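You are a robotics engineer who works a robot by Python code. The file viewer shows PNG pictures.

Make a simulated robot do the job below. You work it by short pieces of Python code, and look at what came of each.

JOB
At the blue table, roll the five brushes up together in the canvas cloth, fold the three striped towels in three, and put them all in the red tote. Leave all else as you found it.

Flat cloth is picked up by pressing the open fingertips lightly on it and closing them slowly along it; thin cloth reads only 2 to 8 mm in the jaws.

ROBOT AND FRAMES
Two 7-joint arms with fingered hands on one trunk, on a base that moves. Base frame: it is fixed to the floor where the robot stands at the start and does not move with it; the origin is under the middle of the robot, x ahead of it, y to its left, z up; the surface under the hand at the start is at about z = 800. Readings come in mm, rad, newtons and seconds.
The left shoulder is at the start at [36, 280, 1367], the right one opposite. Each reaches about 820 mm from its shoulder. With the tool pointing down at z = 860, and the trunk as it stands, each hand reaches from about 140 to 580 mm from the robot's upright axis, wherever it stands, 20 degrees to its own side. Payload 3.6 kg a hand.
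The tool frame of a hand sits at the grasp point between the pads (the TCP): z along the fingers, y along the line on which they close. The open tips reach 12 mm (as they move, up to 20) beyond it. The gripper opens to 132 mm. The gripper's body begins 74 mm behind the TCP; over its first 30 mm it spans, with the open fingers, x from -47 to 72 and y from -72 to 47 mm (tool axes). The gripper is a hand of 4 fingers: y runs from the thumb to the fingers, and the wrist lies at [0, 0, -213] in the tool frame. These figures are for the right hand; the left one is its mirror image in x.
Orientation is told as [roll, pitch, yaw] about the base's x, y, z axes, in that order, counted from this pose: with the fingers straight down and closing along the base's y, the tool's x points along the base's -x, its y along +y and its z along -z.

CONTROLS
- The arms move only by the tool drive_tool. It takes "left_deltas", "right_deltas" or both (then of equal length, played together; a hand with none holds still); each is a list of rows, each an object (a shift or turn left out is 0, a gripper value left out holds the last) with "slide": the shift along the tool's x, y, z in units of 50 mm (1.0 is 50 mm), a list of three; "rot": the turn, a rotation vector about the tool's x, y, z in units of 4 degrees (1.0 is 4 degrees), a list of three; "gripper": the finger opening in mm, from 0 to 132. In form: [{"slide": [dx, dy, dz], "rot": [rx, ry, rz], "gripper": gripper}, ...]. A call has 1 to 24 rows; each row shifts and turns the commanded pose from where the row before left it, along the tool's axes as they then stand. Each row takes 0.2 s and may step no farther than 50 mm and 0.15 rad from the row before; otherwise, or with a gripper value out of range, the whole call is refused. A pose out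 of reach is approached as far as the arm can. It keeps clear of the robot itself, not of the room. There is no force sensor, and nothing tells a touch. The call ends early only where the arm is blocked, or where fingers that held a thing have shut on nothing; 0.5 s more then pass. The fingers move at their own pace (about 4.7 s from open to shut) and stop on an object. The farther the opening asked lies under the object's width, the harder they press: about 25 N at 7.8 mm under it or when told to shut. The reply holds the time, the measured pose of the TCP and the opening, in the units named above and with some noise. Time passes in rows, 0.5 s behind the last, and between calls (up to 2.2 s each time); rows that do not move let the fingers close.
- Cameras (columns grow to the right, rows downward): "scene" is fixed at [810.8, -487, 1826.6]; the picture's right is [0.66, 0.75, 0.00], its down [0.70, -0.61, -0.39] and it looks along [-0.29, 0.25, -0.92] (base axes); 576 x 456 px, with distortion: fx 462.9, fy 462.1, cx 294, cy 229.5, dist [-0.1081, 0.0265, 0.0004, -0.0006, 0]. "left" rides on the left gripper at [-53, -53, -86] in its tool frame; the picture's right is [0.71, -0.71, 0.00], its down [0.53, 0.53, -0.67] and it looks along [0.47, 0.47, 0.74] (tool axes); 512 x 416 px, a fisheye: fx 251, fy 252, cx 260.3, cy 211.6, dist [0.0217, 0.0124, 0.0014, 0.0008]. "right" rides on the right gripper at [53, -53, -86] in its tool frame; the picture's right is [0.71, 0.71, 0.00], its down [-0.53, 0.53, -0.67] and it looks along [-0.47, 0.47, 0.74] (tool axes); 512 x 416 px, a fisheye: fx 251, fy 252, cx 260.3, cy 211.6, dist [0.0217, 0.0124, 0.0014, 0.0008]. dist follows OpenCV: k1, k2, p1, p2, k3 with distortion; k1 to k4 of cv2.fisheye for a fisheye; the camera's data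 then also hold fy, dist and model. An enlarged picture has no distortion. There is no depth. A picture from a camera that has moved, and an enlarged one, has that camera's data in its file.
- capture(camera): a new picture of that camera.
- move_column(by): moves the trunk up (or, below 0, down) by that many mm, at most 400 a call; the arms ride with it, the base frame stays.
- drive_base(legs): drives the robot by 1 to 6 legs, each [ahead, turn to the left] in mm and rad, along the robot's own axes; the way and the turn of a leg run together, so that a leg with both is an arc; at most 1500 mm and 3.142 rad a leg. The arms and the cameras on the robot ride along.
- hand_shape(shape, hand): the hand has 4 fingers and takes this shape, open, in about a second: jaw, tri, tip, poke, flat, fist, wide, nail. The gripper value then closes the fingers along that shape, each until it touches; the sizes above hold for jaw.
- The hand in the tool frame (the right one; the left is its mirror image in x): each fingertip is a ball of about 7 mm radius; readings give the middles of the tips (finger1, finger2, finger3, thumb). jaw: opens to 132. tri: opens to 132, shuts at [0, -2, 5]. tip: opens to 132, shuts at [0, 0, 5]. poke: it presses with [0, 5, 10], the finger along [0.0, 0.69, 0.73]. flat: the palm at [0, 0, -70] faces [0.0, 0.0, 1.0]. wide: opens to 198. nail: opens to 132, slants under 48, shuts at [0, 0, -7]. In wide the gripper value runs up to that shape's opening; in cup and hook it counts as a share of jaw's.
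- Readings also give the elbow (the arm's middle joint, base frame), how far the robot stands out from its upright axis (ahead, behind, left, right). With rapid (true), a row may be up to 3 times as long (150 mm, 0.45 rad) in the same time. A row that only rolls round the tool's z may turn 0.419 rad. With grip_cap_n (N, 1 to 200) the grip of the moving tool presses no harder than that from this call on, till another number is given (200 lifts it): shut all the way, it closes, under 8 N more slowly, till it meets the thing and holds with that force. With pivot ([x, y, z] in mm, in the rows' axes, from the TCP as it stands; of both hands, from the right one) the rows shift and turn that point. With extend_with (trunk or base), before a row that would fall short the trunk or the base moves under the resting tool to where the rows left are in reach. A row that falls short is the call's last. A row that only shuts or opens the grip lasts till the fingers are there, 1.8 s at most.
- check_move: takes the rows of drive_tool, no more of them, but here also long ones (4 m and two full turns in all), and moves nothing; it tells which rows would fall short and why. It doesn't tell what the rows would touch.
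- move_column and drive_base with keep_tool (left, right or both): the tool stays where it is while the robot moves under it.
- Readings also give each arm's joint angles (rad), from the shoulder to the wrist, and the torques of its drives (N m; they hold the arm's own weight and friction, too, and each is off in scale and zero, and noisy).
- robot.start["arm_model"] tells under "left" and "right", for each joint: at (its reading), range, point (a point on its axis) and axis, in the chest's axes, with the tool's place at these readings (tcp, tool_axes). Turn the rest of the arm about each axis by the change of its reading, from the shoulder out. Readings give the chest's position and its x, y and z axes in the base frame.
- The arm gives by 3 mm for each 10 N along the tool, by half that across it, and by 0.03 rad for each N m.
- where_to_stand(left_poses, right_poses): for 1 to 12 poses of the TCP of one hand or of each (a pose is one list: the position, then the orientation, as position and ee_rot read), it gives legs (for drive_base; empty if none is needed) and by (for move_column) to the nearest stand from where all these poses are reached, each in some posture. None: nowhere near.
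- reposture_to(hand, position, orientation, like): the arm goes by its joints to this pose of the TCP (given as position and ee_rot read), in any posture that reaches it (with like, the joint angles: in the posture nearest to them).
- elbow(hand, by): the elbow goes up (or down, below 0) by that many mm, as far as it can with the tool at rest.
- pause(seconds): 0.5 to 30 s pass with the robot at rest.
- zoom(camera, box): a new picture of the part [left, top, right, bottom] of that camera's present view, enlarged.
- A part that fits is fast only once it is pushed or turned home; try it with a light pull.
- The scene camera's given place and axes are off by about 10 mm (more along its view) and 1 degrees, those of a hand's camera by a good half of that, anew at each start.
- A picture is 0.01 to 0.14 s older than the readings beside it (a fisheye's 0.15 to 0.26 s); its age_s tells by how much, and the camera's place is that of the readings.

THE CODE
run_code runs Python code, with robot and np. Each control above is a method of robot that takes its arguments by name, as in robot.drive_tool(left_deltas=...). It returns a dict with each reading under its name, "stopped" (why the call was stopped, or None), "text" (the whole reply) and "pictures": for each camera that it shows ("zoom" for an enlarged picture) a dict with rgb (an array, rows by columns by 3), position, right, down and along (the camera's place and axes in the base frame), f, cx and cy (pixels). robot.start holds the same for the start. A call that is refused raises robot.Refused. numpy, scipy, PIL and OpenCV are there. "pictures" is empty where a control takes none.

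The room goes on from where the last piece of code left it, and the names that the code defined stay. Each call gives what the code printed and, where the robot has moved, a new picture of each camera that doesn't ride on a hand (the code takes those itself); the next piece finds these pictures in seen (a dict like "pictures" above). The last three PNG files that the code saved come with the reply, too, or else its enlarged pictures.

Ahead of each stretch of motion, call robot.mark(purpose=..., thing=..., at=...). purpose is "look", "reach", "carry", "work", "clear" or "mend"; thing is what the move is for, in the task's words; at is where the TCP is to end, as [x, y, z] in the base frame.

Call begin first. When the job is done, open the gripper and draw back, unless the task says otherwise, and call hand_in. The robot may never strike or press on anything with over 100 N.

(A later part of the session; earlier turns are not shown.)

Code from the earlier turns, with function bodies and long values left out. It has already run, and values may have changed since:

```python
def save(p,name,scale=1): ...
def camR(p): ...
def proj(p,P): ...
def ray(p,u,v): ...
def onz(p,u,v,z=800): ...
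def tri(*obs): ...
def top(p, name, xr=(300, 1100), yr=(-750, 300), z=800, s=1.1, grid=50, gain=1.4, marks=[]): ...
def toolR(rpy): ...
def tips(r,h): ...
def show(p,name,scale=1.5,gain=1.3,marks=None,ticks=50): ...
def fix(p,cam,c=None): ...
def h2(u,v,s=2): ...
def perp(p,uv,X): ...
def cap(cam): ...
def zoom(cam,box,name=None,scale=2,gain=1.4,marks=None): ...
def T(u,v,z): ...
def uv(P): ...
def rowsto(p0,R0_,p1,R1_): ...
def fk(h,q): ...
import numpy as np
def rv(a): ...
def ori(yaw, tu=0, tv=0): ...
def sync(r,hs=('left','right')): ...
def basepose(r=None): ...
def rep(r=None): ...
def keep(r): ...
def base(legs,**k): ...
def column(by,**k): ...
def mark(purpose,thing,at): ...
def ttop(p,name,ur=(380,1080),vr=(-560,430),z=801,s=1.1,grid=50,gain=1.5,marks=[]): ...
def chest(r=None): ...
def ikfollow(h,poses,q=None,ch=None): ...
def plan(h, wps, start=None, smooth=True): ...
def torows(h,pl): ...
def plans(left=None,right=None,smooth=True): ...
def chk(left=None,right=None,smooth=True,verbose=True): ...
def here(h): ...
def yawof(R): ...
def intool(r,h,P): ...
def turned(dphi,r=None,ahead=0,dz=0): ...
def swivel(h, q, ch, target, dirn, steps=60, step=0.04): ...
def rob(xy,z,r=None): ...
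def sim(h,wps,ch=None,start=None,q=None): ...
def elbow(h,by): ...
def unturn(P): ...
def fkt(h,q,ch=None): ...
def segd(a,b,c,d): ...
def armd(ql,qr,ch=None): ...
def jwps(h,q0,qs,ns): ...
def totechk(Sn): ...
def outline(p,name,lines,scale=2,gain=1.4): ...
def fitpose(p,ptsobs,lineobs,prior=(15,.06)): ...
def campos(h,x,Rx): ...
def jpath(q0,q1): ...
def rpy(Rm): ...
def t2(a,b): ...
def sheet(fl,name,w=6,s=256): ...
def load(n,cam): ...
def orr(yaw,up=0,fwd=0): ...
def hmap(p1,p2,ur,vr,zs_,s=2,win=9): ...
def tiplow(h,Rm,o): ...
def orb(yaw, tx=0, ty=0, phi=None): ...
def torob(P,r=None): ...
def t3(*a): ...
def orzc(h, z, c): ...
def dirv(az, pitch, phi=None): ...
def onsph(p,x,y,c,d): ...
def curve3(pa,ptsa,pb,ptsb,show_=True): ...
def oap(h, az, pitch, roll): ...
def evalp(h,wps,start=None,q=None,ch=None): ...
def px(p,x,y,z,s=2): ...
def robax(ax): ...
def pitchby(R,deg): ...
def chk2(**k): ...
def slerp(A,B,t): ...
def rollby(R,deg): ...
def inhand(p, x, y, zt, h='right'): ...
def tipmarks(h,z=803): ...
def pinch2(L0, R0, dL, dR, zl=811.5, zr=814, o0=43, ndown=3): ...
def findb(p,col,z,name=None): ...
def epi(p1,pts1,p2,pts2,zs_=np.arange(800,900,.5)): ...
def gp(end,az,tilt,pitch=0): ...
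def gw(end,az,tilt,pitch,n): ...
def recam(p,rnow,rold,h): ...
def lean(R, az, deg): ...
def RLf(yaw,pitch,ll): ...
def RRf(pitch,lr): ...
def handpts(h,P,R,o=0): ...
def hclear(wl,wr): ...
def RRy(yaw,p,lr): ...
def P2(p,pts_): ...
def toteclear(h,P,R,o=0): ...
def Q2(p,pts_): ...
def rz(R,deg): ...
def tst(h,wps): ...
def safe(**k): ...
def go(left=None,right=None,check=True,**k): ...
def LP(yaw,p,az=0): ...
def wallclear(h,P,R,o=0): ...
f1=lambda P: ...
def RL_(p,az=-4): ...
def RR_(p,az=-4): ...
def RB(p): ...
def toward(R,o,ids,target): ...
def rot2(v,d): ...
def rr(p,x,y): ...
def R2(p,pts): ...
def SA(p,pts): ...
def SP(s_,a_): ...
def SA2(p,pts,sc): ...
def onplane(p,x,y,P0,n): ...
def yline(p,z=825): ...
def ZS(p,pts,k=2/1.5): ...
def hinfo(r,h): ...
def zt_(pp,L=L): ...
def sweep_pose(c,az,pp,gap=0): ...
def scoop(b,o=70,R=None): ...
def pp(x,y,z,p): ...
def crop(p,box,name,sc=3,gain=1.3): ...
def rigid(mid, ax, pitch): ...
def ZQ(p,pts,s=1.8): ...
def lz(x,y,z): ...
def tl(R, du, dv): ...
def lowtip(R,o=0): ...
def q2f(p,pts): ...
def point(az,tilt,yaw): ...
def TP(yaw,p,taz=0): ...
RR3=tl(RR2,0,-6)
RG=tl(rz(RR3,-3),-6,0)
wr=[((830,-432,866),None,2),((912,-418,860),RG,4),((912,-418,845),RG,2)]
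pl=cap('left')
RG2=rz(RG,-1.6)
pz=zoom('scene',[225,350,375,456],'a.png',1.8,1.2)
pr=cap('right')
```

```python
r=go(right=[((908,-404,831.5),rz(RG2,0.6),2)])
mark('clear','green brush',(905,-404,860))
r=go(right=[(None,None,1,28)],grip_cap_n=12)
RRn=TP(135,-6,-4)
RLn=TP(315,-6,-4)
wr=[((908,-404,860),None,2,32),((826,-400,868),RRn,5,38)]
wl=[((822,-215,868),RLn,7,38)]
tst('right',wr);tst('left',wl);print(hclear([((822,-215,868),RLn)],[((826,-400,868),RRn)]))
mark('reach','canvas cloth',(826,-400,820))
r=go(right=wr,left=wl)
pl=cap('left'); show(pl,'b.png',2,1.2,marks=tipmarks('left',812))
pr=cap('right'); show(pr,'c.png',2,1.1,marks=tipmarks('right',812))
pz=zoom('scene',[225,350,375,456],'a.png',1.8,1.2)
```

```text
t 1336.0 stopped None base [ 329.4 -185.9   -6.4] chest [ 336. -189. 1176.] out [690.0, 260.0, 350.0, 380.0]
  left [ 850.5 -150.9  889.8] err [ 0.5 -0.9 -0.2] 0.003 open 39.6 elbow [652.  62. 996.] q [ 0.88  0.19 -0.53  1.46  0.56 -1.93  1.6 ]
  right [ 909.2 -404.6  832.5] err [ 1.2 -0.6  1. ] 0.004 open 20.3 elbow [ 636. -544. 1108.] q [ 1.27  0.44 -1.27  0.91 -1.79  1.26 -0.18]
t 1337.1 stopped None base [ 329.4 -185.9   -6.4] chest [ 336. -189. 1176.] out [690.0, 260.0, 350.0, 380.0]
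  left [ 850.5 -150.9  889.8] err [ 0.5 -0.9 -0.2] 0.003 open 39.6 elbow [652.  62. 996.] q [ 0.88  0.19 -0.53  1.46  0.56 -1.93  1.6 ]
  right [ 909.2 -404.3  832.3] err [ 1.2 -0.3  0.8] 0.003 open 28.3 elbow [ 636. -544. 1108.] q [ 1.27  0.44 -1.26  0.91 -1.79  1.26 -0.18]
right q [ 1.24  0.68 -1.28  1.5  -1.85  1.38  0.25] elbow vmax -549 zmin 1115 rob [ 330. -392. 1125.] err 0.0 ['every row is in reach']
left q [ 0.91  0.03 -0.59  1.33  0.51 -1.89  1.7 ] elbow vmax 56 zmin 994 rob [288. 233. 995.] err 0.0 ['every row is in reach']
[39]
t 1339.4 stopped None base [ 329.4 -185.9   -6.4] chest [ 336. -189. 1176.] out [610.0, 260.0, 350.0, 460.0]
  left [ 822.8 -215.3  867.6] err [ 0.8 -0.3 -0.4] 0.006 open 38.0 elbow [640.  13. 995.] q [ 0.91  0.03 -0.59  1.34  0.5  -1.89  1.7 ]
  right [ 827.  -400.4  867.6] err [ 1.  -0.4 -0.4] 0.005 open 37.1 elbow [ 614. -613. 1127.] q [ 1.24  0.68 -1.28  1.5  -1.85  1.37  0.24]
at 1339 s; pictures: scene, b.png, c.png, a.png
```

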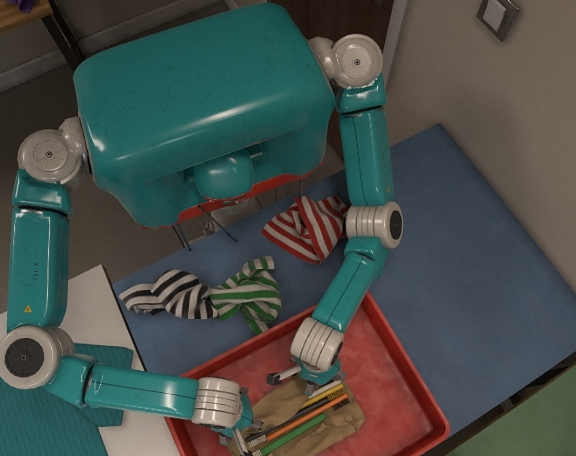

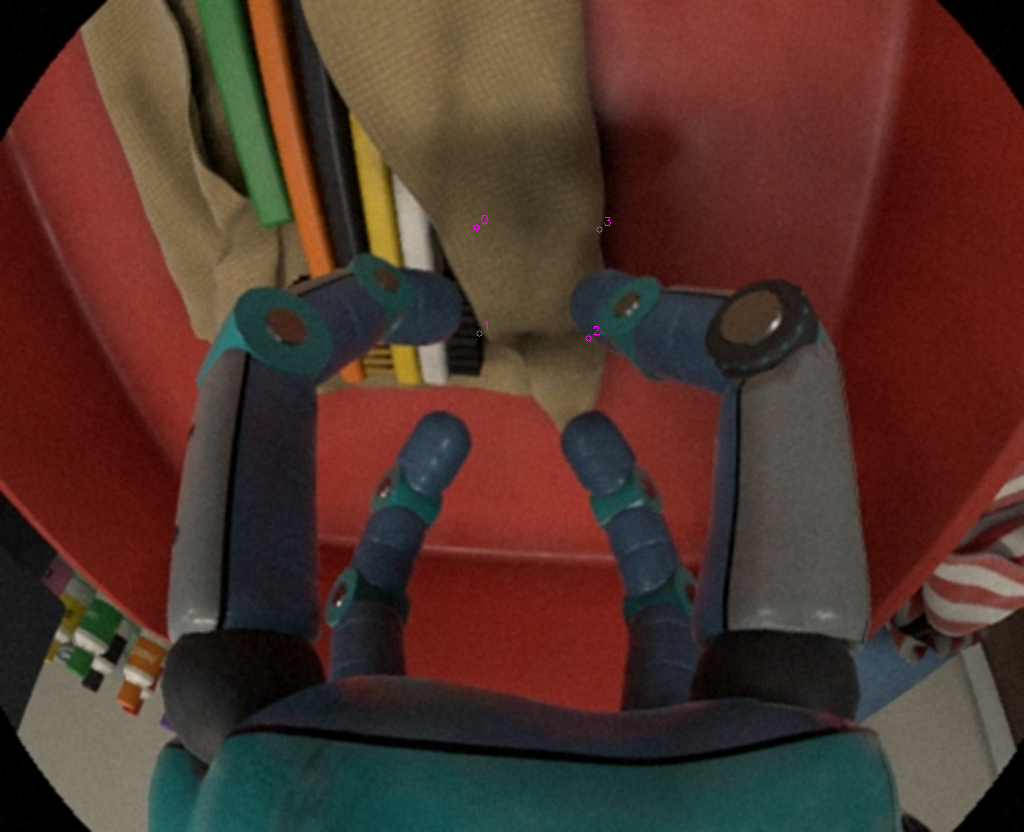

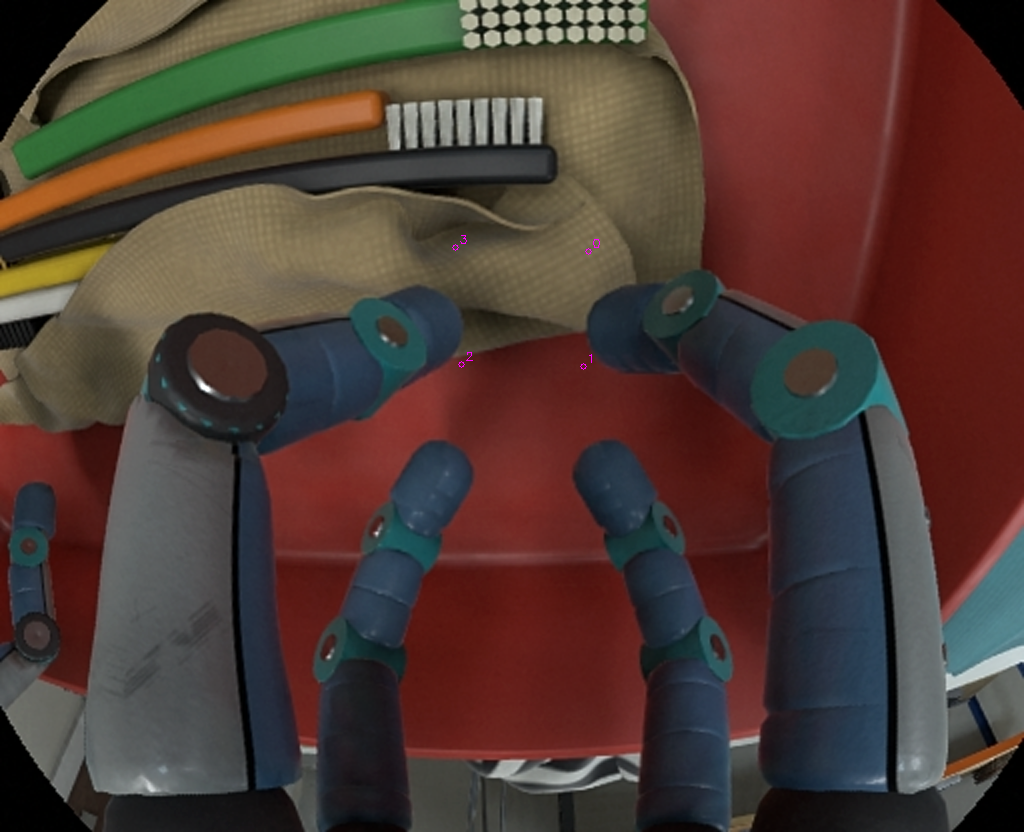

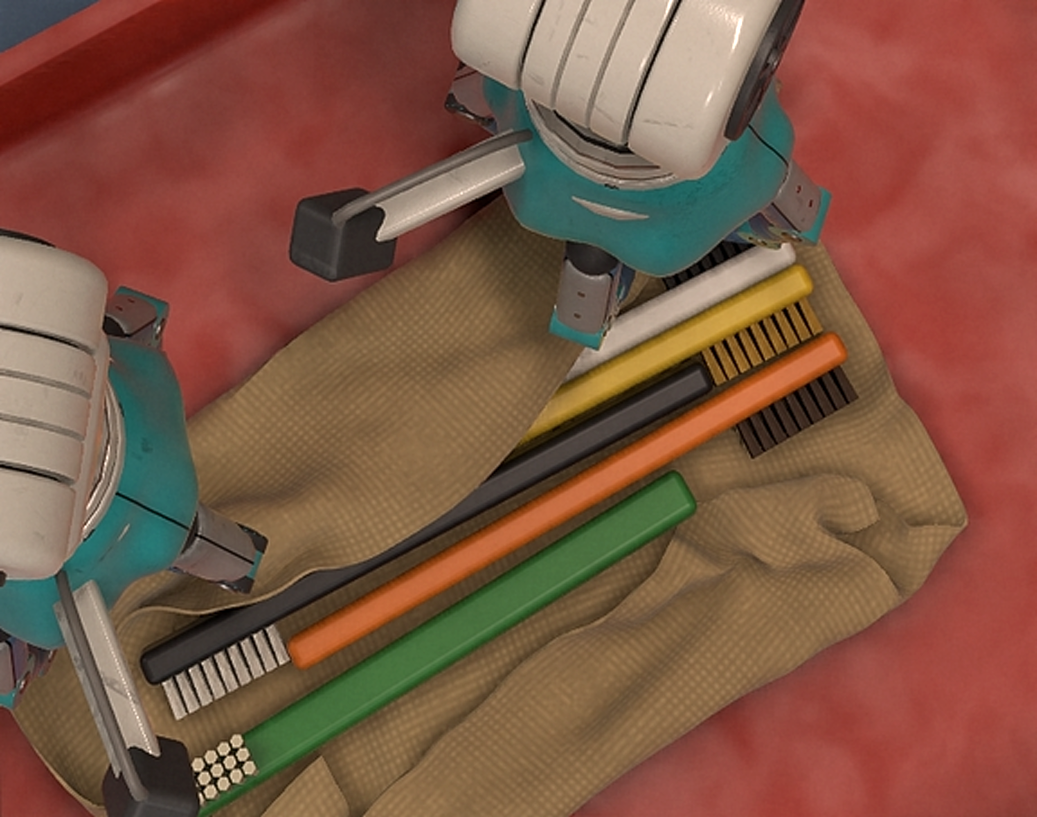

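```python
print(hclear([((821,-250,818),RLn)],[((841,-398,821),RRn)]))
RLn=TP(325,-5,-4)
print(hclear([((821,-250,818),RLn)],[((841,-398,821),RRn)]),hclear([((821,-246,818),TP(315,-5,-4))],[((841,-400,821),RRn)]))
RLn=TP(405,-5,-4)
print(hclear([((821,-250,818),RLn)],[((841,-398,821),RRn)]))
tst('left',[((821,-250,850),TP(360,-5,-4),6,36),((821,-250,830),RLn,6,36),((890,-240,850),TP(405,-12,-4),4)])
for y_ in (105,120,135):
    print(y_,hclear([((821,-246,818),TP(315,-5,-4))],[((841,-400,821),tl(TP(y_,-5,-4),0,-8))]))
```

```text
[5]
[3] [11]
[39]
left q [ 0.98 -0.22 -0.2   0.93  0.02 -1.65  2.97] elbow vmax 2 zmin 981 rob [ 278.  162. 1015.] err 0.0 ["left hand would fall short: row 12 (row 12: the arm would meet the robot's body; short by 1.0 mm and 0.14 rad; another posture of the arm reaches the last pose; with exte"]
105 [11]
120 [12]
135 [19]
at 1339 s; pictures: scene
```

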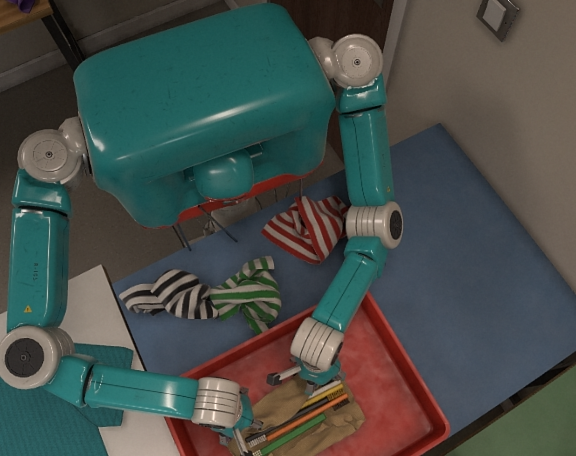

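```python
for y_ in (315,300,285,270):
    RLx=tl(TP(y_,-5,-4),0,3);RRx=tl(TP(135,-5,-4),0,-4)
    print(y_,hclear([((819,-247,818),RLx),((885,-238,850),tl(TP(y_,-10,-4),0,3))],[((841,-399,821),RRx),((905,-408,850),tl(TP(135,-10,-4),0,-4))]),np.round(lowtip(RLx,36),0).tolist())
RLx=tl(TP(300,-5,-4),0,3)
tst('left',[((819,-247,840),RLx,4,36),((819,-247,818),RLx,2,36),((830,-245,850),RLx,2),((890,-238,850),tl(TP(300,-10,-4),0,3),4)])
```

```text
315 [18, 36] [[-16.0, 18.0, -7.0], [19.0, 16.0, -4.0], [17.0, -19.0, -2.0], [-18.0, -17.0, -6.0]]
300 [23, 41] [[-10.0, 22.0, -7.0], [23.0, 11.0, -4.0], [11.0, -23.0, -3.0], [-22.0, -11.0, -6.0]]
285 [38, 53] [[-4.0, 24.0, -7.0], [25.0, 5.0, -3.0], [5.0, -25.0, -3.0], [-24.0, -5.0, -7.0]]
270 [41, 59] [[2.0, 25.0, -6.0], [25.0, -2.0, -3.0], [-1.0, -25.0, -4.0], [-24.0, 1.0, -7.0]]
left q [ 1.07  0.01 -0.61  0.95  0.55 -1.58  1.35] elbow vmax 6 zmin 992 rob [ 309.  212. 1034.] err 0.0 ['every row is in reach']
at 1339 s; pictures: scene
```

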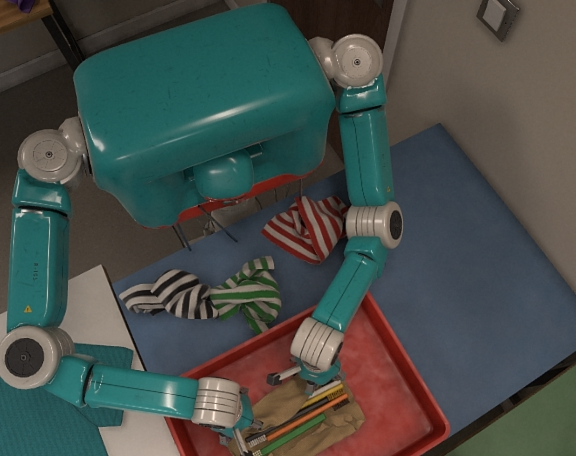

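```python
RLx=TP(310,-3,-4);RRx=tl(TP(135,-3,-4),0,-5)
print(hclear([((820,-248,818),RLx)],[((841,-399,821),RRx)]))
wl=[((820,-247,842),RLx,3,36),((820,-248,818),RLx,3,36)]
wr=[((841,-399,846),RRx,3,37),((841,-399,821.5),RRx,3,37)]
tst('left',wl);tst('right',wr)
r=go(left=wl,right=wr)
print(r['left_fingertips'],r['right_fingertips'])
pl=cap('left'); show(pl,'b.png',2,1.2)
pr=cap('right'); show(pr,'c.png',2,1.1)
```

```text
[13]
left q [ 0.95 -0.06 -0.63  1.06  0.51 -1.72  1.6 ] elbow vmax 0 zmin 1000 rob [ 285.  201. 1002.] err 0.0 ['every row is in reach']
right q [ 1.17  0.6  -1.27  1.29 -1.79  1.28  0.08] elbow vmax -598 zmin 1097 rob [ 328. -378. 1097.] err 0.0 ['every row is in reach']
t 1341.1 stopped None base [ 329.4 -185.9   -6.4] chest [ 335. -189. 1176.] out [630.0, 260.0, 350.0, 440.0]
  left [ 820.1 -248.7  818.5] err [ 0.1 -0.7  0.5] 0.004 open 36.2 elbow [ 634.  -18. 1001.] q [ 0.94 -0.06 -0.63  1.07  0.5  -1.73  1.59]
  right [ 841.3 -399.9  823.4] err [ 0.3 -0.9  1.9] 0.003 open 36.7 elbow [ 614. -599. 1099.] q [ 1.18  0.61 -1.27  1.3  -1.79  1.28  0.08]
[[-24.2, 0.2, 5.1], [-0.3, 25.4, 4.6], [24.9, -0.3, 4.8], [-0.1, -24.3, 5.8]] [[24.9, 0.3, 5.3], [0.0, 25.0, 4.8], [-25.2, -0.1, 6.0], [0.1, -24.9, 5.1]]
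at 1341 s; pictures: scene, b.png, c.png
```

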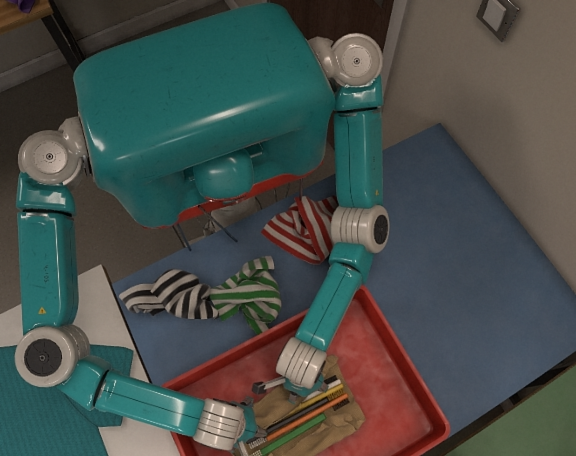

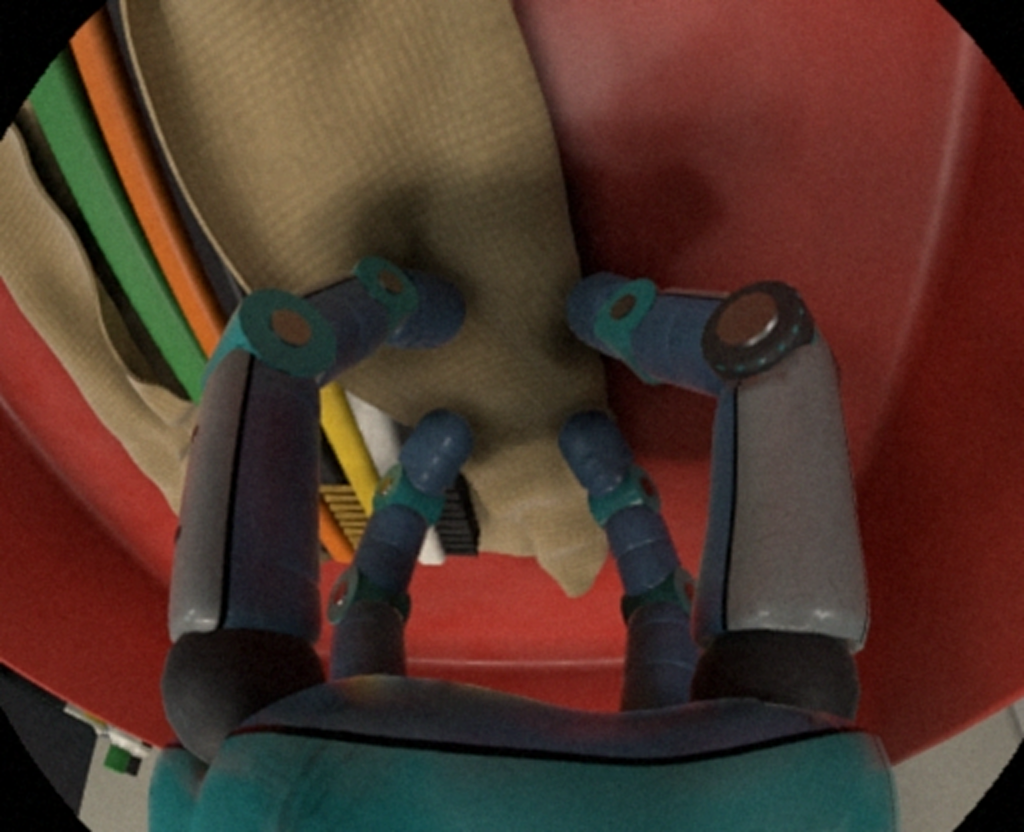

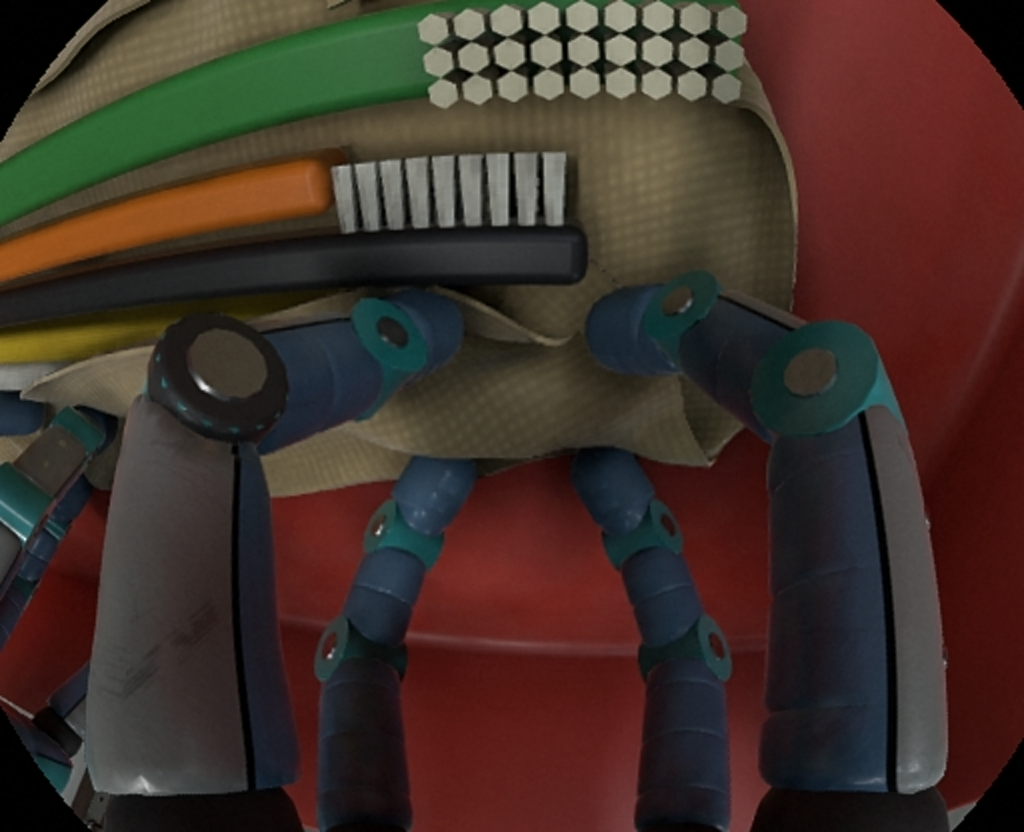

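```python
r=go(left=[((820,-248,816.8),RLx,1,36)],right=[((841,-399,822),RRx,1,37)])
r=go(left=[(None,None,1,0)],right=[(None,None,1,0)],grip_cap_n=12)
print(r['left_fingertips'],r['right_fingertips'])
mark('work','canvas cloth',(890,-236,850))
r=go(left=[((824,-244,846),RLx,3)],right=[((843,-402,846),RRx,3)])
print(r['left_fingertips'],r['right_fingertips'])
pl=cap('left'); show(pl,'b.png',2,1.2)
pr=cap('right'); show(pr,'c.png',2,1.1)
pz=zoom('scene',[225,350,375,456],'a.png',1.8,1.2)
```

```text
t 1341.7 stopped None base [ 329.4 -185.9   -6.4] chest [ 335. -189. 1176.] out [630.0, 260.0, 350.0, 440.0]
  left [ 820.3 -248.5  818.6] err [ 0.3 -0.5  1.8] 0.003 open 35.6 elbow [ 634.  -18. 1002.] q [ 0.95 -0.06 -0.62  1.06  0.5  -1.73  1.59]
  right [ 841.3 -399.8  823.2] err [ 0.3 -0.8  1.2] 0.004 open 37.1 elbow [ 614. -598. 1099.] q [ 1.18  0.61 -1.27  1.3  -1.79  1.28  0.08]
t 1344.1 stopped None base [ 329.4 -185.9   -6.4] chest [ 335. -189. 1176.] out [630.0, 260.0, 350.0, 440.0]
  left [ 821.2 -249.6  819.9] err [ 1.2 -1.6  3.1] 0.004 open 0.0 elbow [ 635.  -19. 1003.] q [ 0.95 -0.06 -0.62  1.06  0.5  -1.73  1.59]
  right [ 841.6 -399.4  825. ] err [ 0.6 -0.4  3. ] 0.003 open 0.0 elbow [ 614. -599. 1100.] q [ 1.18  0.61 -1.27  1.3  -1.79  1.28  0.08]
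[[-7.2, 0.3, 6.7], [-0.1, 6.7, 5.6], [9.2, -0.4, 6.1], [0.4, -8.5, 7.1]] [[8.9, 0.3, 6.2], [0.1, 9.0, 6.3], [-8.0, -0.1, 8.4], [-0.5, -7.5, 6.9]]
t 1345.4 stopped None base [ 329.4 -185.9   -6.4] chest [ 336. -189. 1176.] out [630.0, 260.0, 350.0, 450.0]
  left [ 824.7 -245.2  845.8] err [ 0.7 -1.2 -0.2] 0.002 open 0.0 elbow [ 642.  -17. 1010.] q [ 0.98 -0.05 -0.59  1.11  0.52 -1.8   1.6 ]
  right [ 843.2 -401.6  846.4] err [0.2 0.4 0.4] 0.004 open 0.0 elbow [ 615. -604. 1111.] q [ 1.21  0.63 -1.25  1.33 -1.76  1.32  0.09]
[[-7.2, 0.3, 6.7], [-0.1, 6.7, 5.6], [9.2, -0.4, 6.1], [0.4, -8.5, 7.1]] [[8.9, 0.3, 6.2], [0.1, 9.0, 6.3], [-8.0, -0.1, 8.4], [-0.6, -6.3, 7.1]]
at 1345 s; pictures: scene, b.png, c.png, a.png
```

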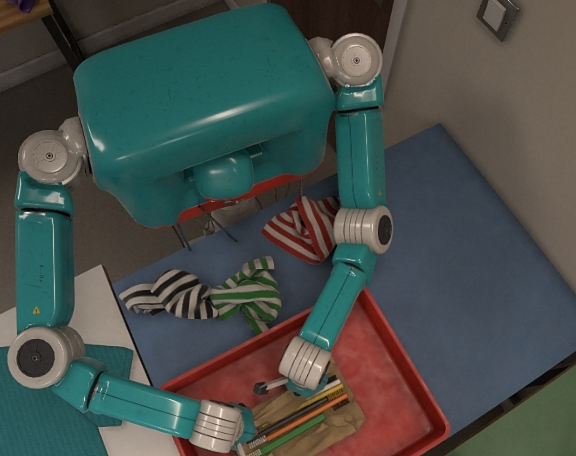

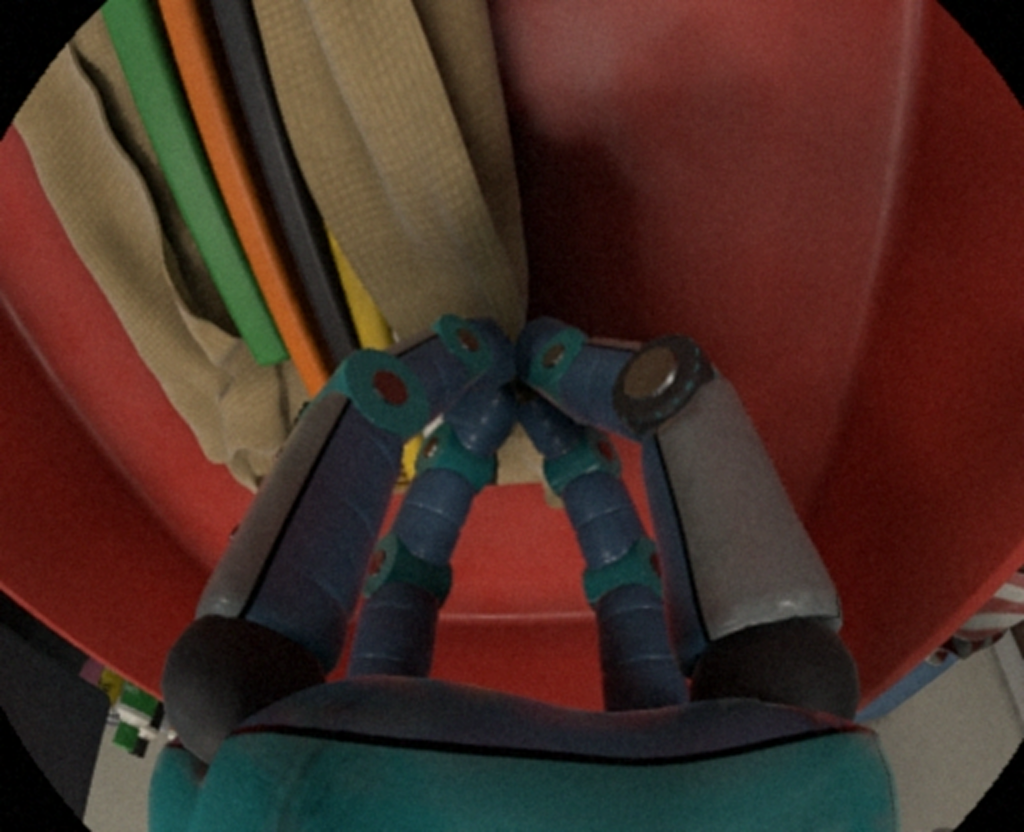

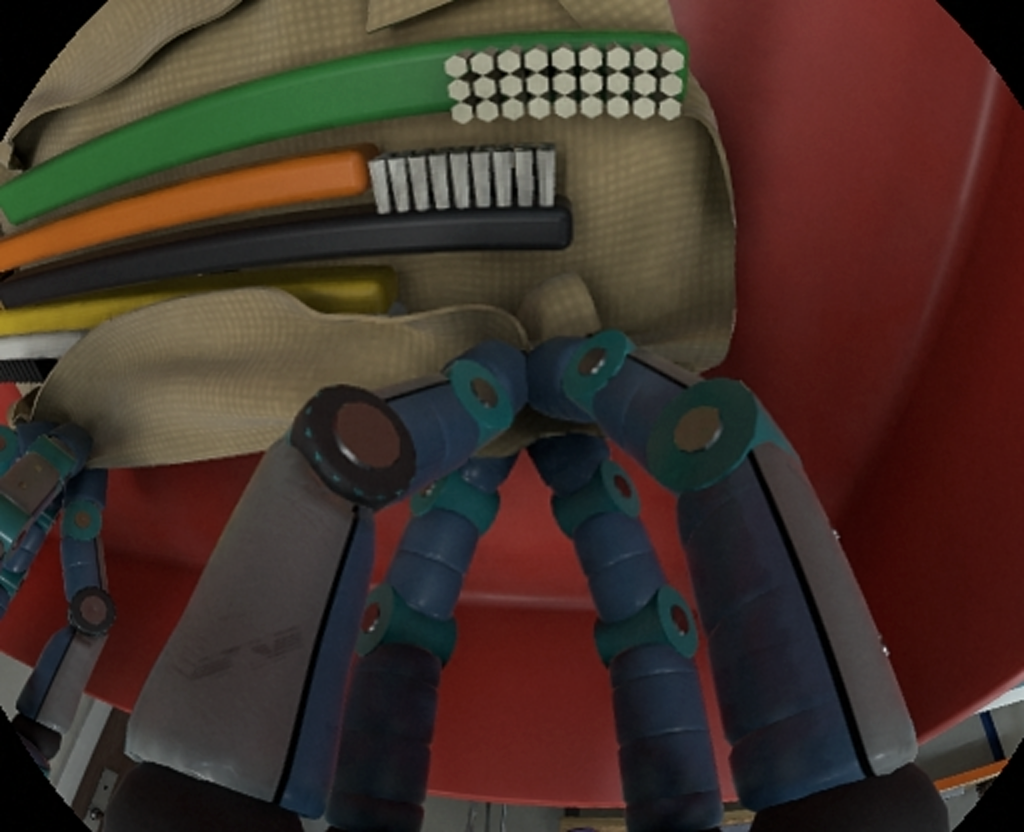

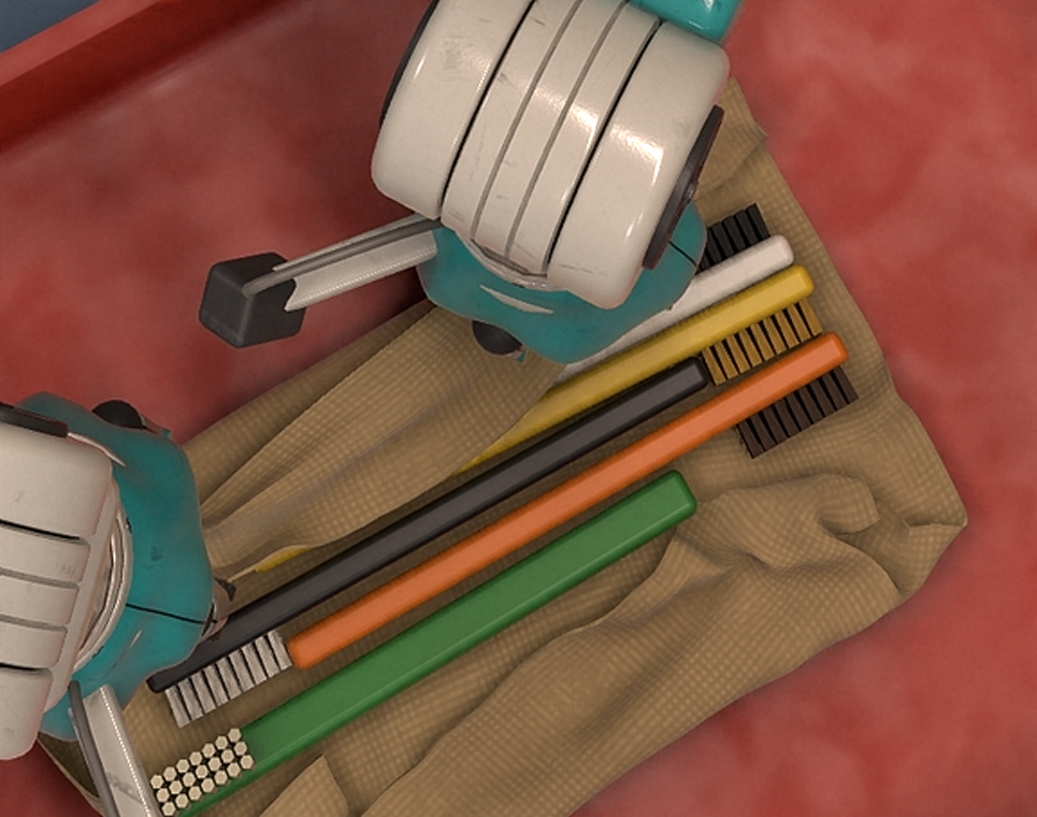

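```python
RLy=TP(310,-10,-4);RRy_=tl(TP(135,-9,-4),0,-4)
wl=[((840,-240,856),None,2),((872,-236,852),RLy,3)]
wr=[((858,-403,858),None,2),((888,-404,854),RRy_,3)]
tst('left',wl);tst('right',wr);print(hclear([((872,-236,852),RLy)],[((888,-404,854),RRy_)]))
r=go(left=wl,right=wr)
pl=cap('left'); show(pl,'b.png',2,1.2)
pr=cap('right'); show(pr,'c.png',2,1.1)
pz=zoom('scene',[225,350,375,456],'a.png',1.8,1.2)
```

```text
left q [ 1.03 -0.01 -0.6   1.03  0.47 -1.67  1.55] elbow vmax -12 zmin 1015 rob [ 302.  209. 1023.] err 0.0 ['every row is in reach']
right q [ 1.25  0.57 -1.26  1.19 -1.82  1.25  0.04] elbow vmax -584 zmin 1115 rob [ 338. -363. 1116.] err 0.0 ['every row is in reach']
[29]
t 1347.0 stopped None base [ 329.4 -185.9   -6.4] chest [ 336. -189. 1176.] out [670.0, 260.0, 350.0, 430.0]
  left [ 872.5 -239.4  852.6] err [ 0.5 -3.4  0.6] 0.006 open 0.0 elbow [ 652.  -15. 1025.] q [ 1.03 -0.02 -0.59  1.02  0.47 -1.68  1.54]
  right [ 888.  -401.5  854.8] err [0.  2.5 0.8] 0.011 open 0.0 elbow [ 625. -585. 1117.] q [ 1.25  0.58 -1.26  1.19 -1.82  1.26  0.03]
at 1347 s; pictures: scene, b.png, c.png, a.png
```

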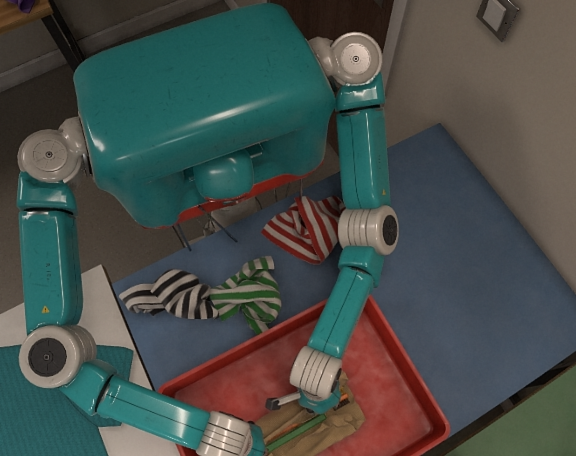

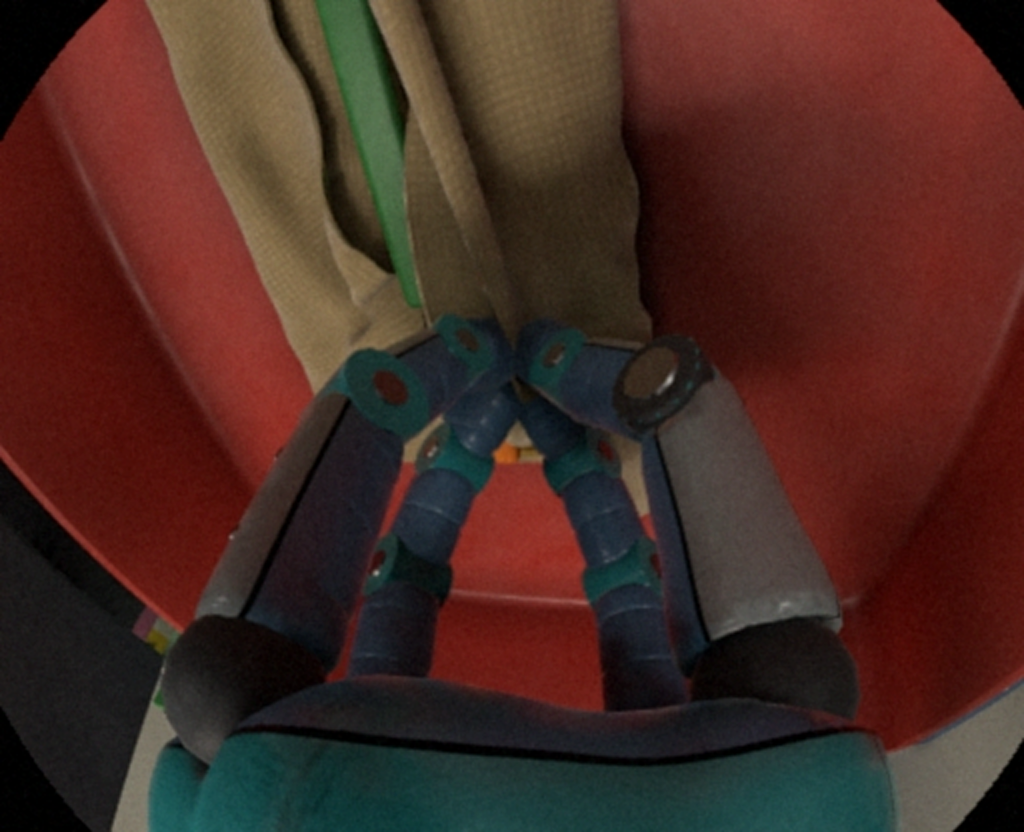

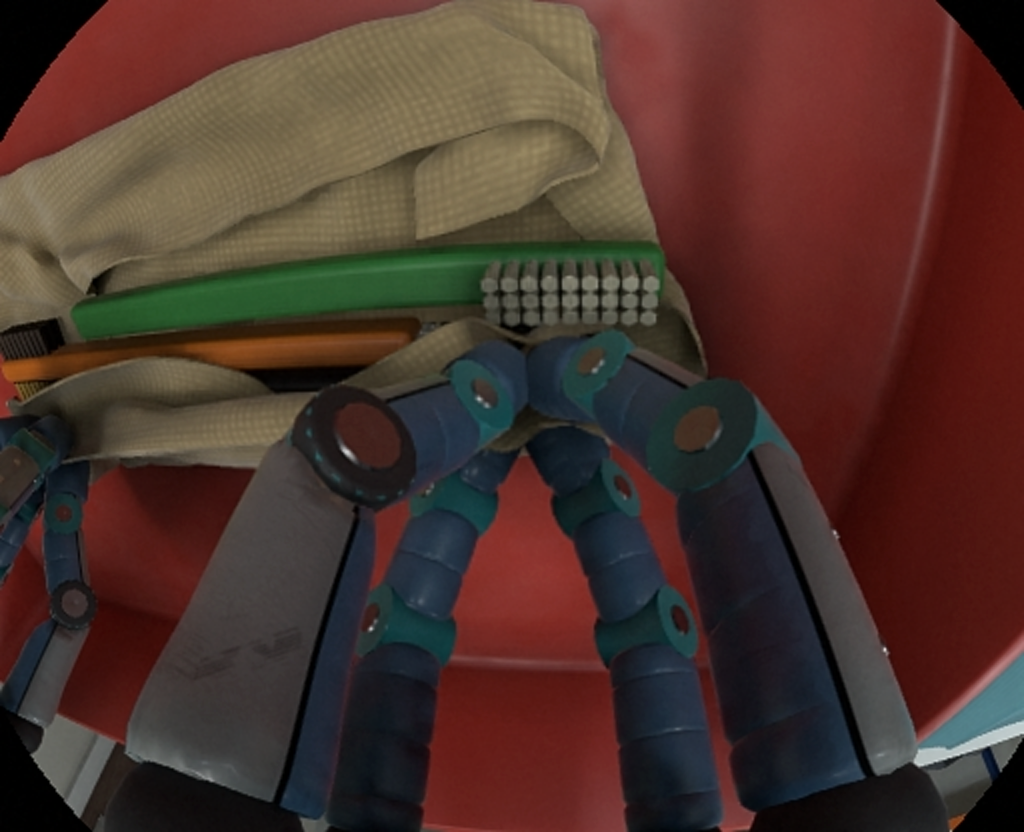

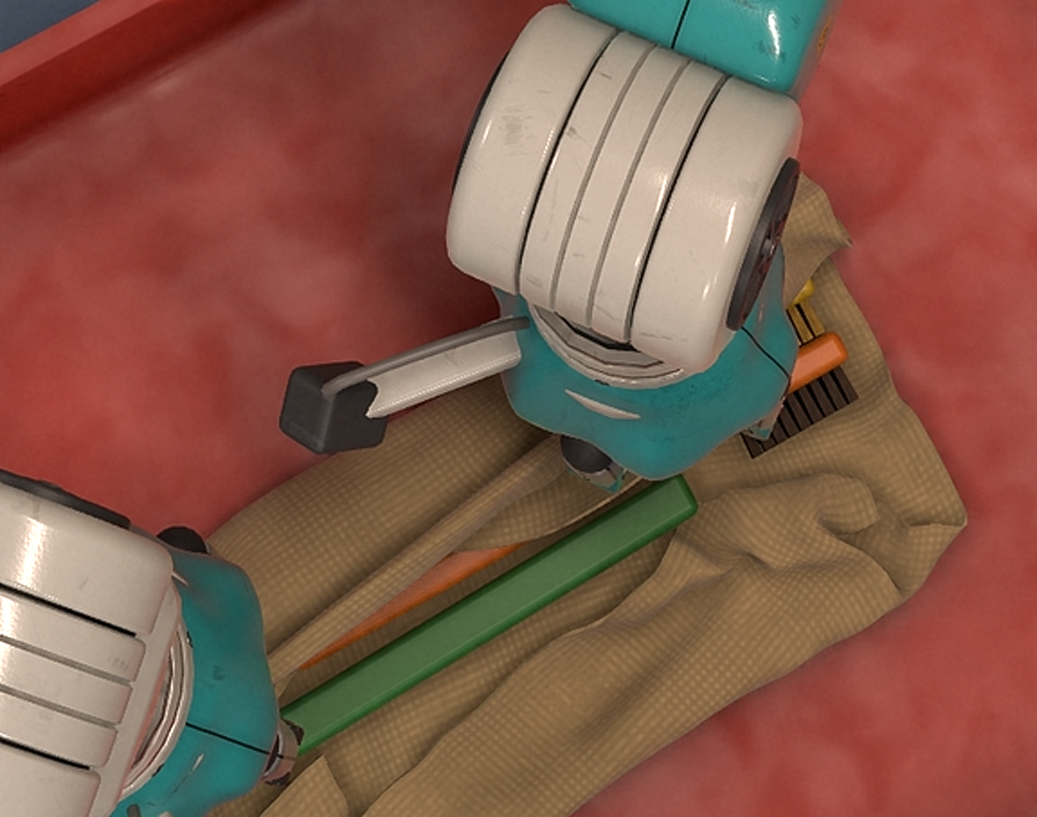

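```python
RLy=TP(310,-16,-8);RRy_=tl(TP(135,-16,-4),0,-4)
wl=[((903,-240,850),RLy,4)]
wr=[((920,-401,853),RRy_,4)]
tst('left',wl);tst('right',wr);print(hclear([((903,-240,850),RLy)],[((920,-401,853),RRy_)]))
r=go(left=wl,right=wr)
pl=cap('left'); show(pl,'b.png',2,1.2)
pr=cap('right'); show(pr,'c.png',2,1.1)
pz=zoom('scene',[225,350,375,456],'a.png',1.8,1.2)
```

```text
left q [ 1.05 -0.01 -0.62  0.96  0.44 -1.54  1.47] elbow vmax -13 zmin 1025 rob [ 306.  208. 1030.] err 0.0 ['every row is in reach']
right q [ 1.25  0.54 -1.27  1.13 -1.91  1.15  0.05] elbow vmax -574 zmin 1114 rob [ 340. -352. 1114.] err 0.0 ['every row is in reach']
[25]
t 1348.4 stopped None base [ 329.4 -185.9   -6.4] chest [ 336. -189. 1176.] out [680.0, 260.0, 350.0, 420.0]
  left [ 903.2 -241.7  850.5] err [ 0.2 -1.7  0.5] 0.008 open 0.0 elbow [ 659.  -12. 1033.] q [ 1.06  0.   -0.64  0.96  0.47 -1.54  1.48]
  right [ 920.6 -400.8  853.4] err [0.6 0.2 0.4] 0.007 open 0.0 elbow [ 629. -573. 1115.] q [ 1.26  0.54 -1.27  1.13 -1.9   1.16  0.04]
at 1348 s; pictures: scene, b.png, c.png, a.png
```

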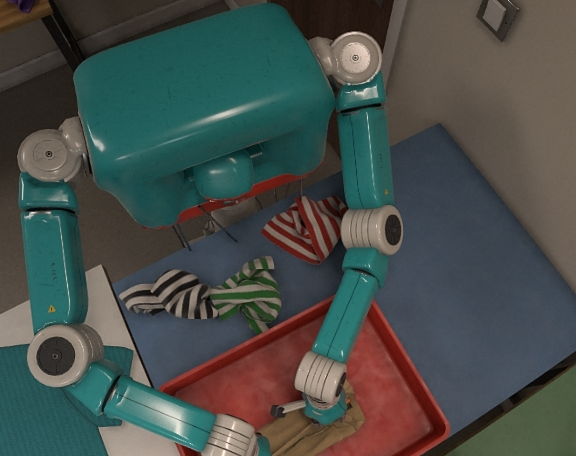

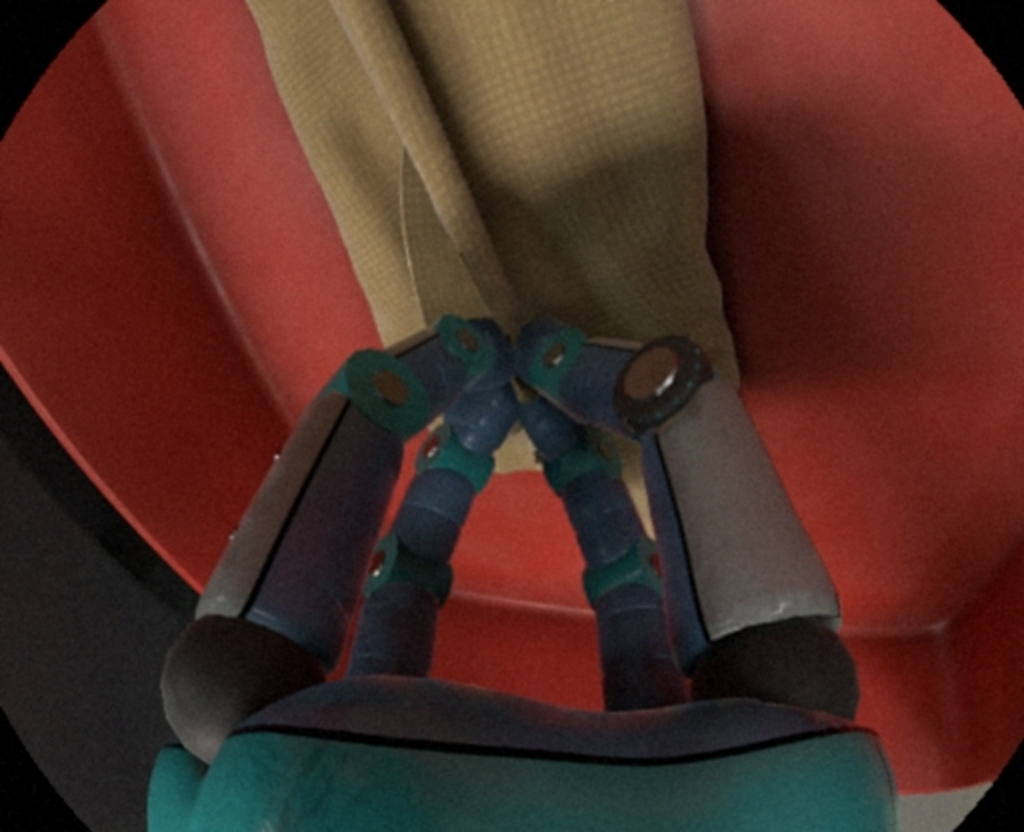

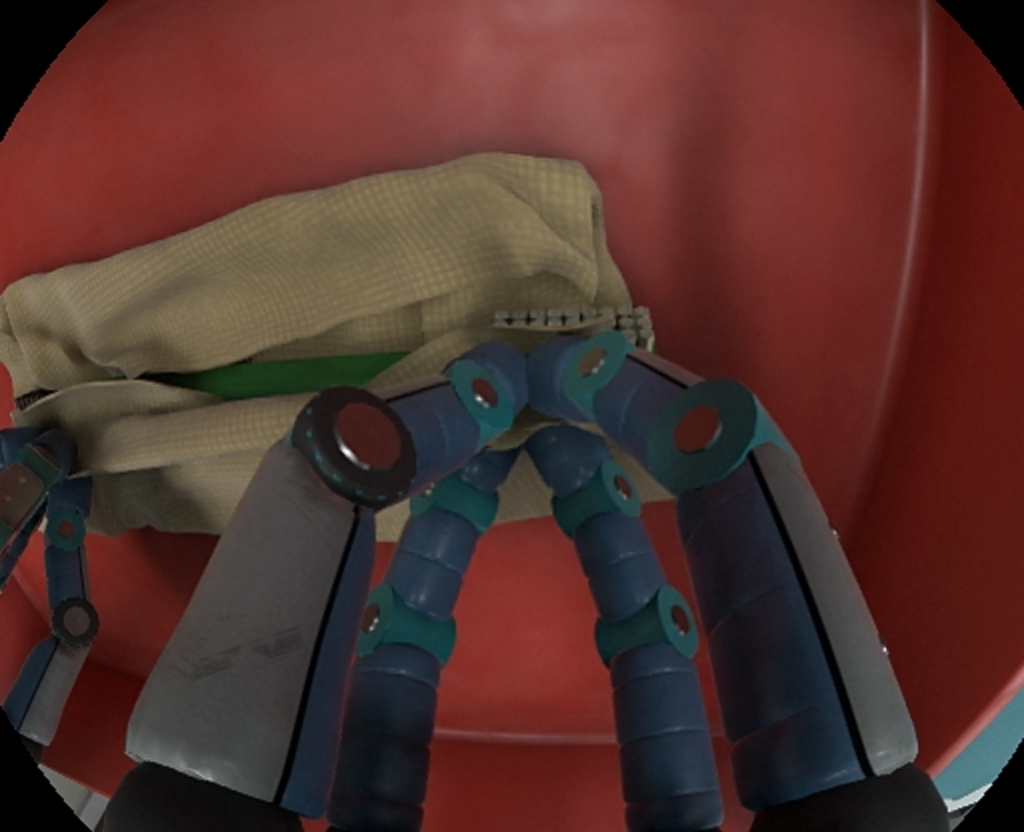

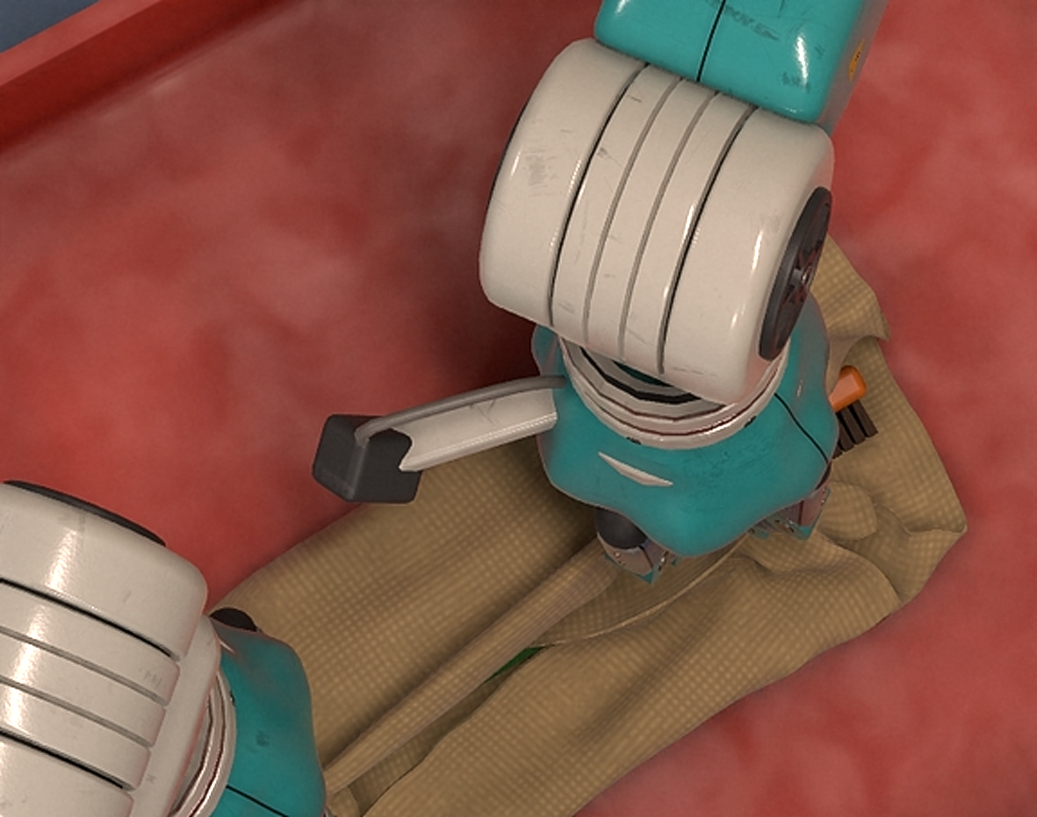

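```python
r=go(left=[((904,-242,839),RLy,2)],right=[((921,-400,847),RRy_,2)])
mark('clear','canvas cloth',(935,-400,880))
r=go(left=[(None,None,1,30)],right=[(None,None,1,30)],grip_cap_n=12)
RLh=TP(315,-25,-16);RRf_=TP(135,-22,-4)
wl=[((910,-240,858),RLy,2,34),((945,-222,885),RLh,4,38)]
wr=[((927,-400,866),RRy_,2,34),((950,-400,888),RRf_,4,38)]
tst('left',wl);tst('right',wr)
r=go(left=wl,right=wr)
pl=cap('left'); show(pl,'b.png',2,1.2,marks=tipmarks('left',815))
pr=cap('right'); show(pr,'c.png',2,1.1,marks=tipmarks('right',815))
pz=zoom('scene',[225,350,375,456],'a.png',1.8,1.2)
```

```text
t 1349.4 stopped None base [ 329.4 -185.9   -6.4] chest [ 336. -189. 1176.] out [680.0, 260.0, 350.0, 410.0]
  left [ 904.3 -242.9  839.3] err [ 0.3 -0.9  0.3] 0.007 open 0.0 elbow [ 657.  -15. 1032.] q [ 1.06 -0.01 -0.64  0.92  0.46 -1.5   1.48]
  right [ 922.  -400.4  847.2] err [ 1.  -0.4  0.2] 0.006 open 0.0 elbow [ 629. -570. 1112.] q [ 1.25  0.52 -1.27  1.1  -1.91  1.15  0.04]
t 1350.8 stopped None base [ 329.4 -185.9   -6.4] chest [ 336. -189. 1176.] out [680.0, 260.0, 350.0, 410.0]
  left [ 904.3 -242.6  839.2] err [ 0.3 -0.6  0.2] 0.006 open 29.5 elbow [ 657.  -15. 1031.] q [ 1.06 -0.01 -0.65  0.93  0.46 -1.5   1.48]
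  right [ 922.1 -400.6  847.2] err [ 1.1 -0.6  0.2] 0.006 open 30.1 elbow [ 629. -570. 1112.] q [ 1.25  0.53 -1.27  1.1  -1.91  1.15  0.04]
left q [ 1.05  0.1  -0.62  1.07  0.45 -1.44  1.41] elbow vmax 17 zmin 1035 rob [ 315.  240. 1035.] err 0.0 ['every row is in reach']
right q [ 1.33  0.51 -1.3   1.09 -1.99  1.16  0.09] elbow vmax -560 zmin 1116 rob [ 348. -337. 1133.] err 0.0 ['every row is in reach']
t 1352.3 stopped None base [ 329.4 -185.9   -6.4] chest [ 336. -189. 1176.] out [700.0, 260.0, 350.0, 400.0]
  left [ 946.1 -222.4  885.1] err [ 1.1 -0.4  0.1] 0.005 open 37.3 elbow [ 669.   16. 1035.] q [ 1.05  0.09 -0.61  1.07  0.45 -1.45  1.4 ]
  right [ 950.9 -399.7  888.6] err [0.9 0.3 0.6] 0.005 open 36.9 elbow [ 637. -560. 1134.] q [ 1.33  0.52 -1.29  1.1  -1.99  1.16  0.09]
at 1352 s; pictures: scene, b.png, c.png, a.png
```

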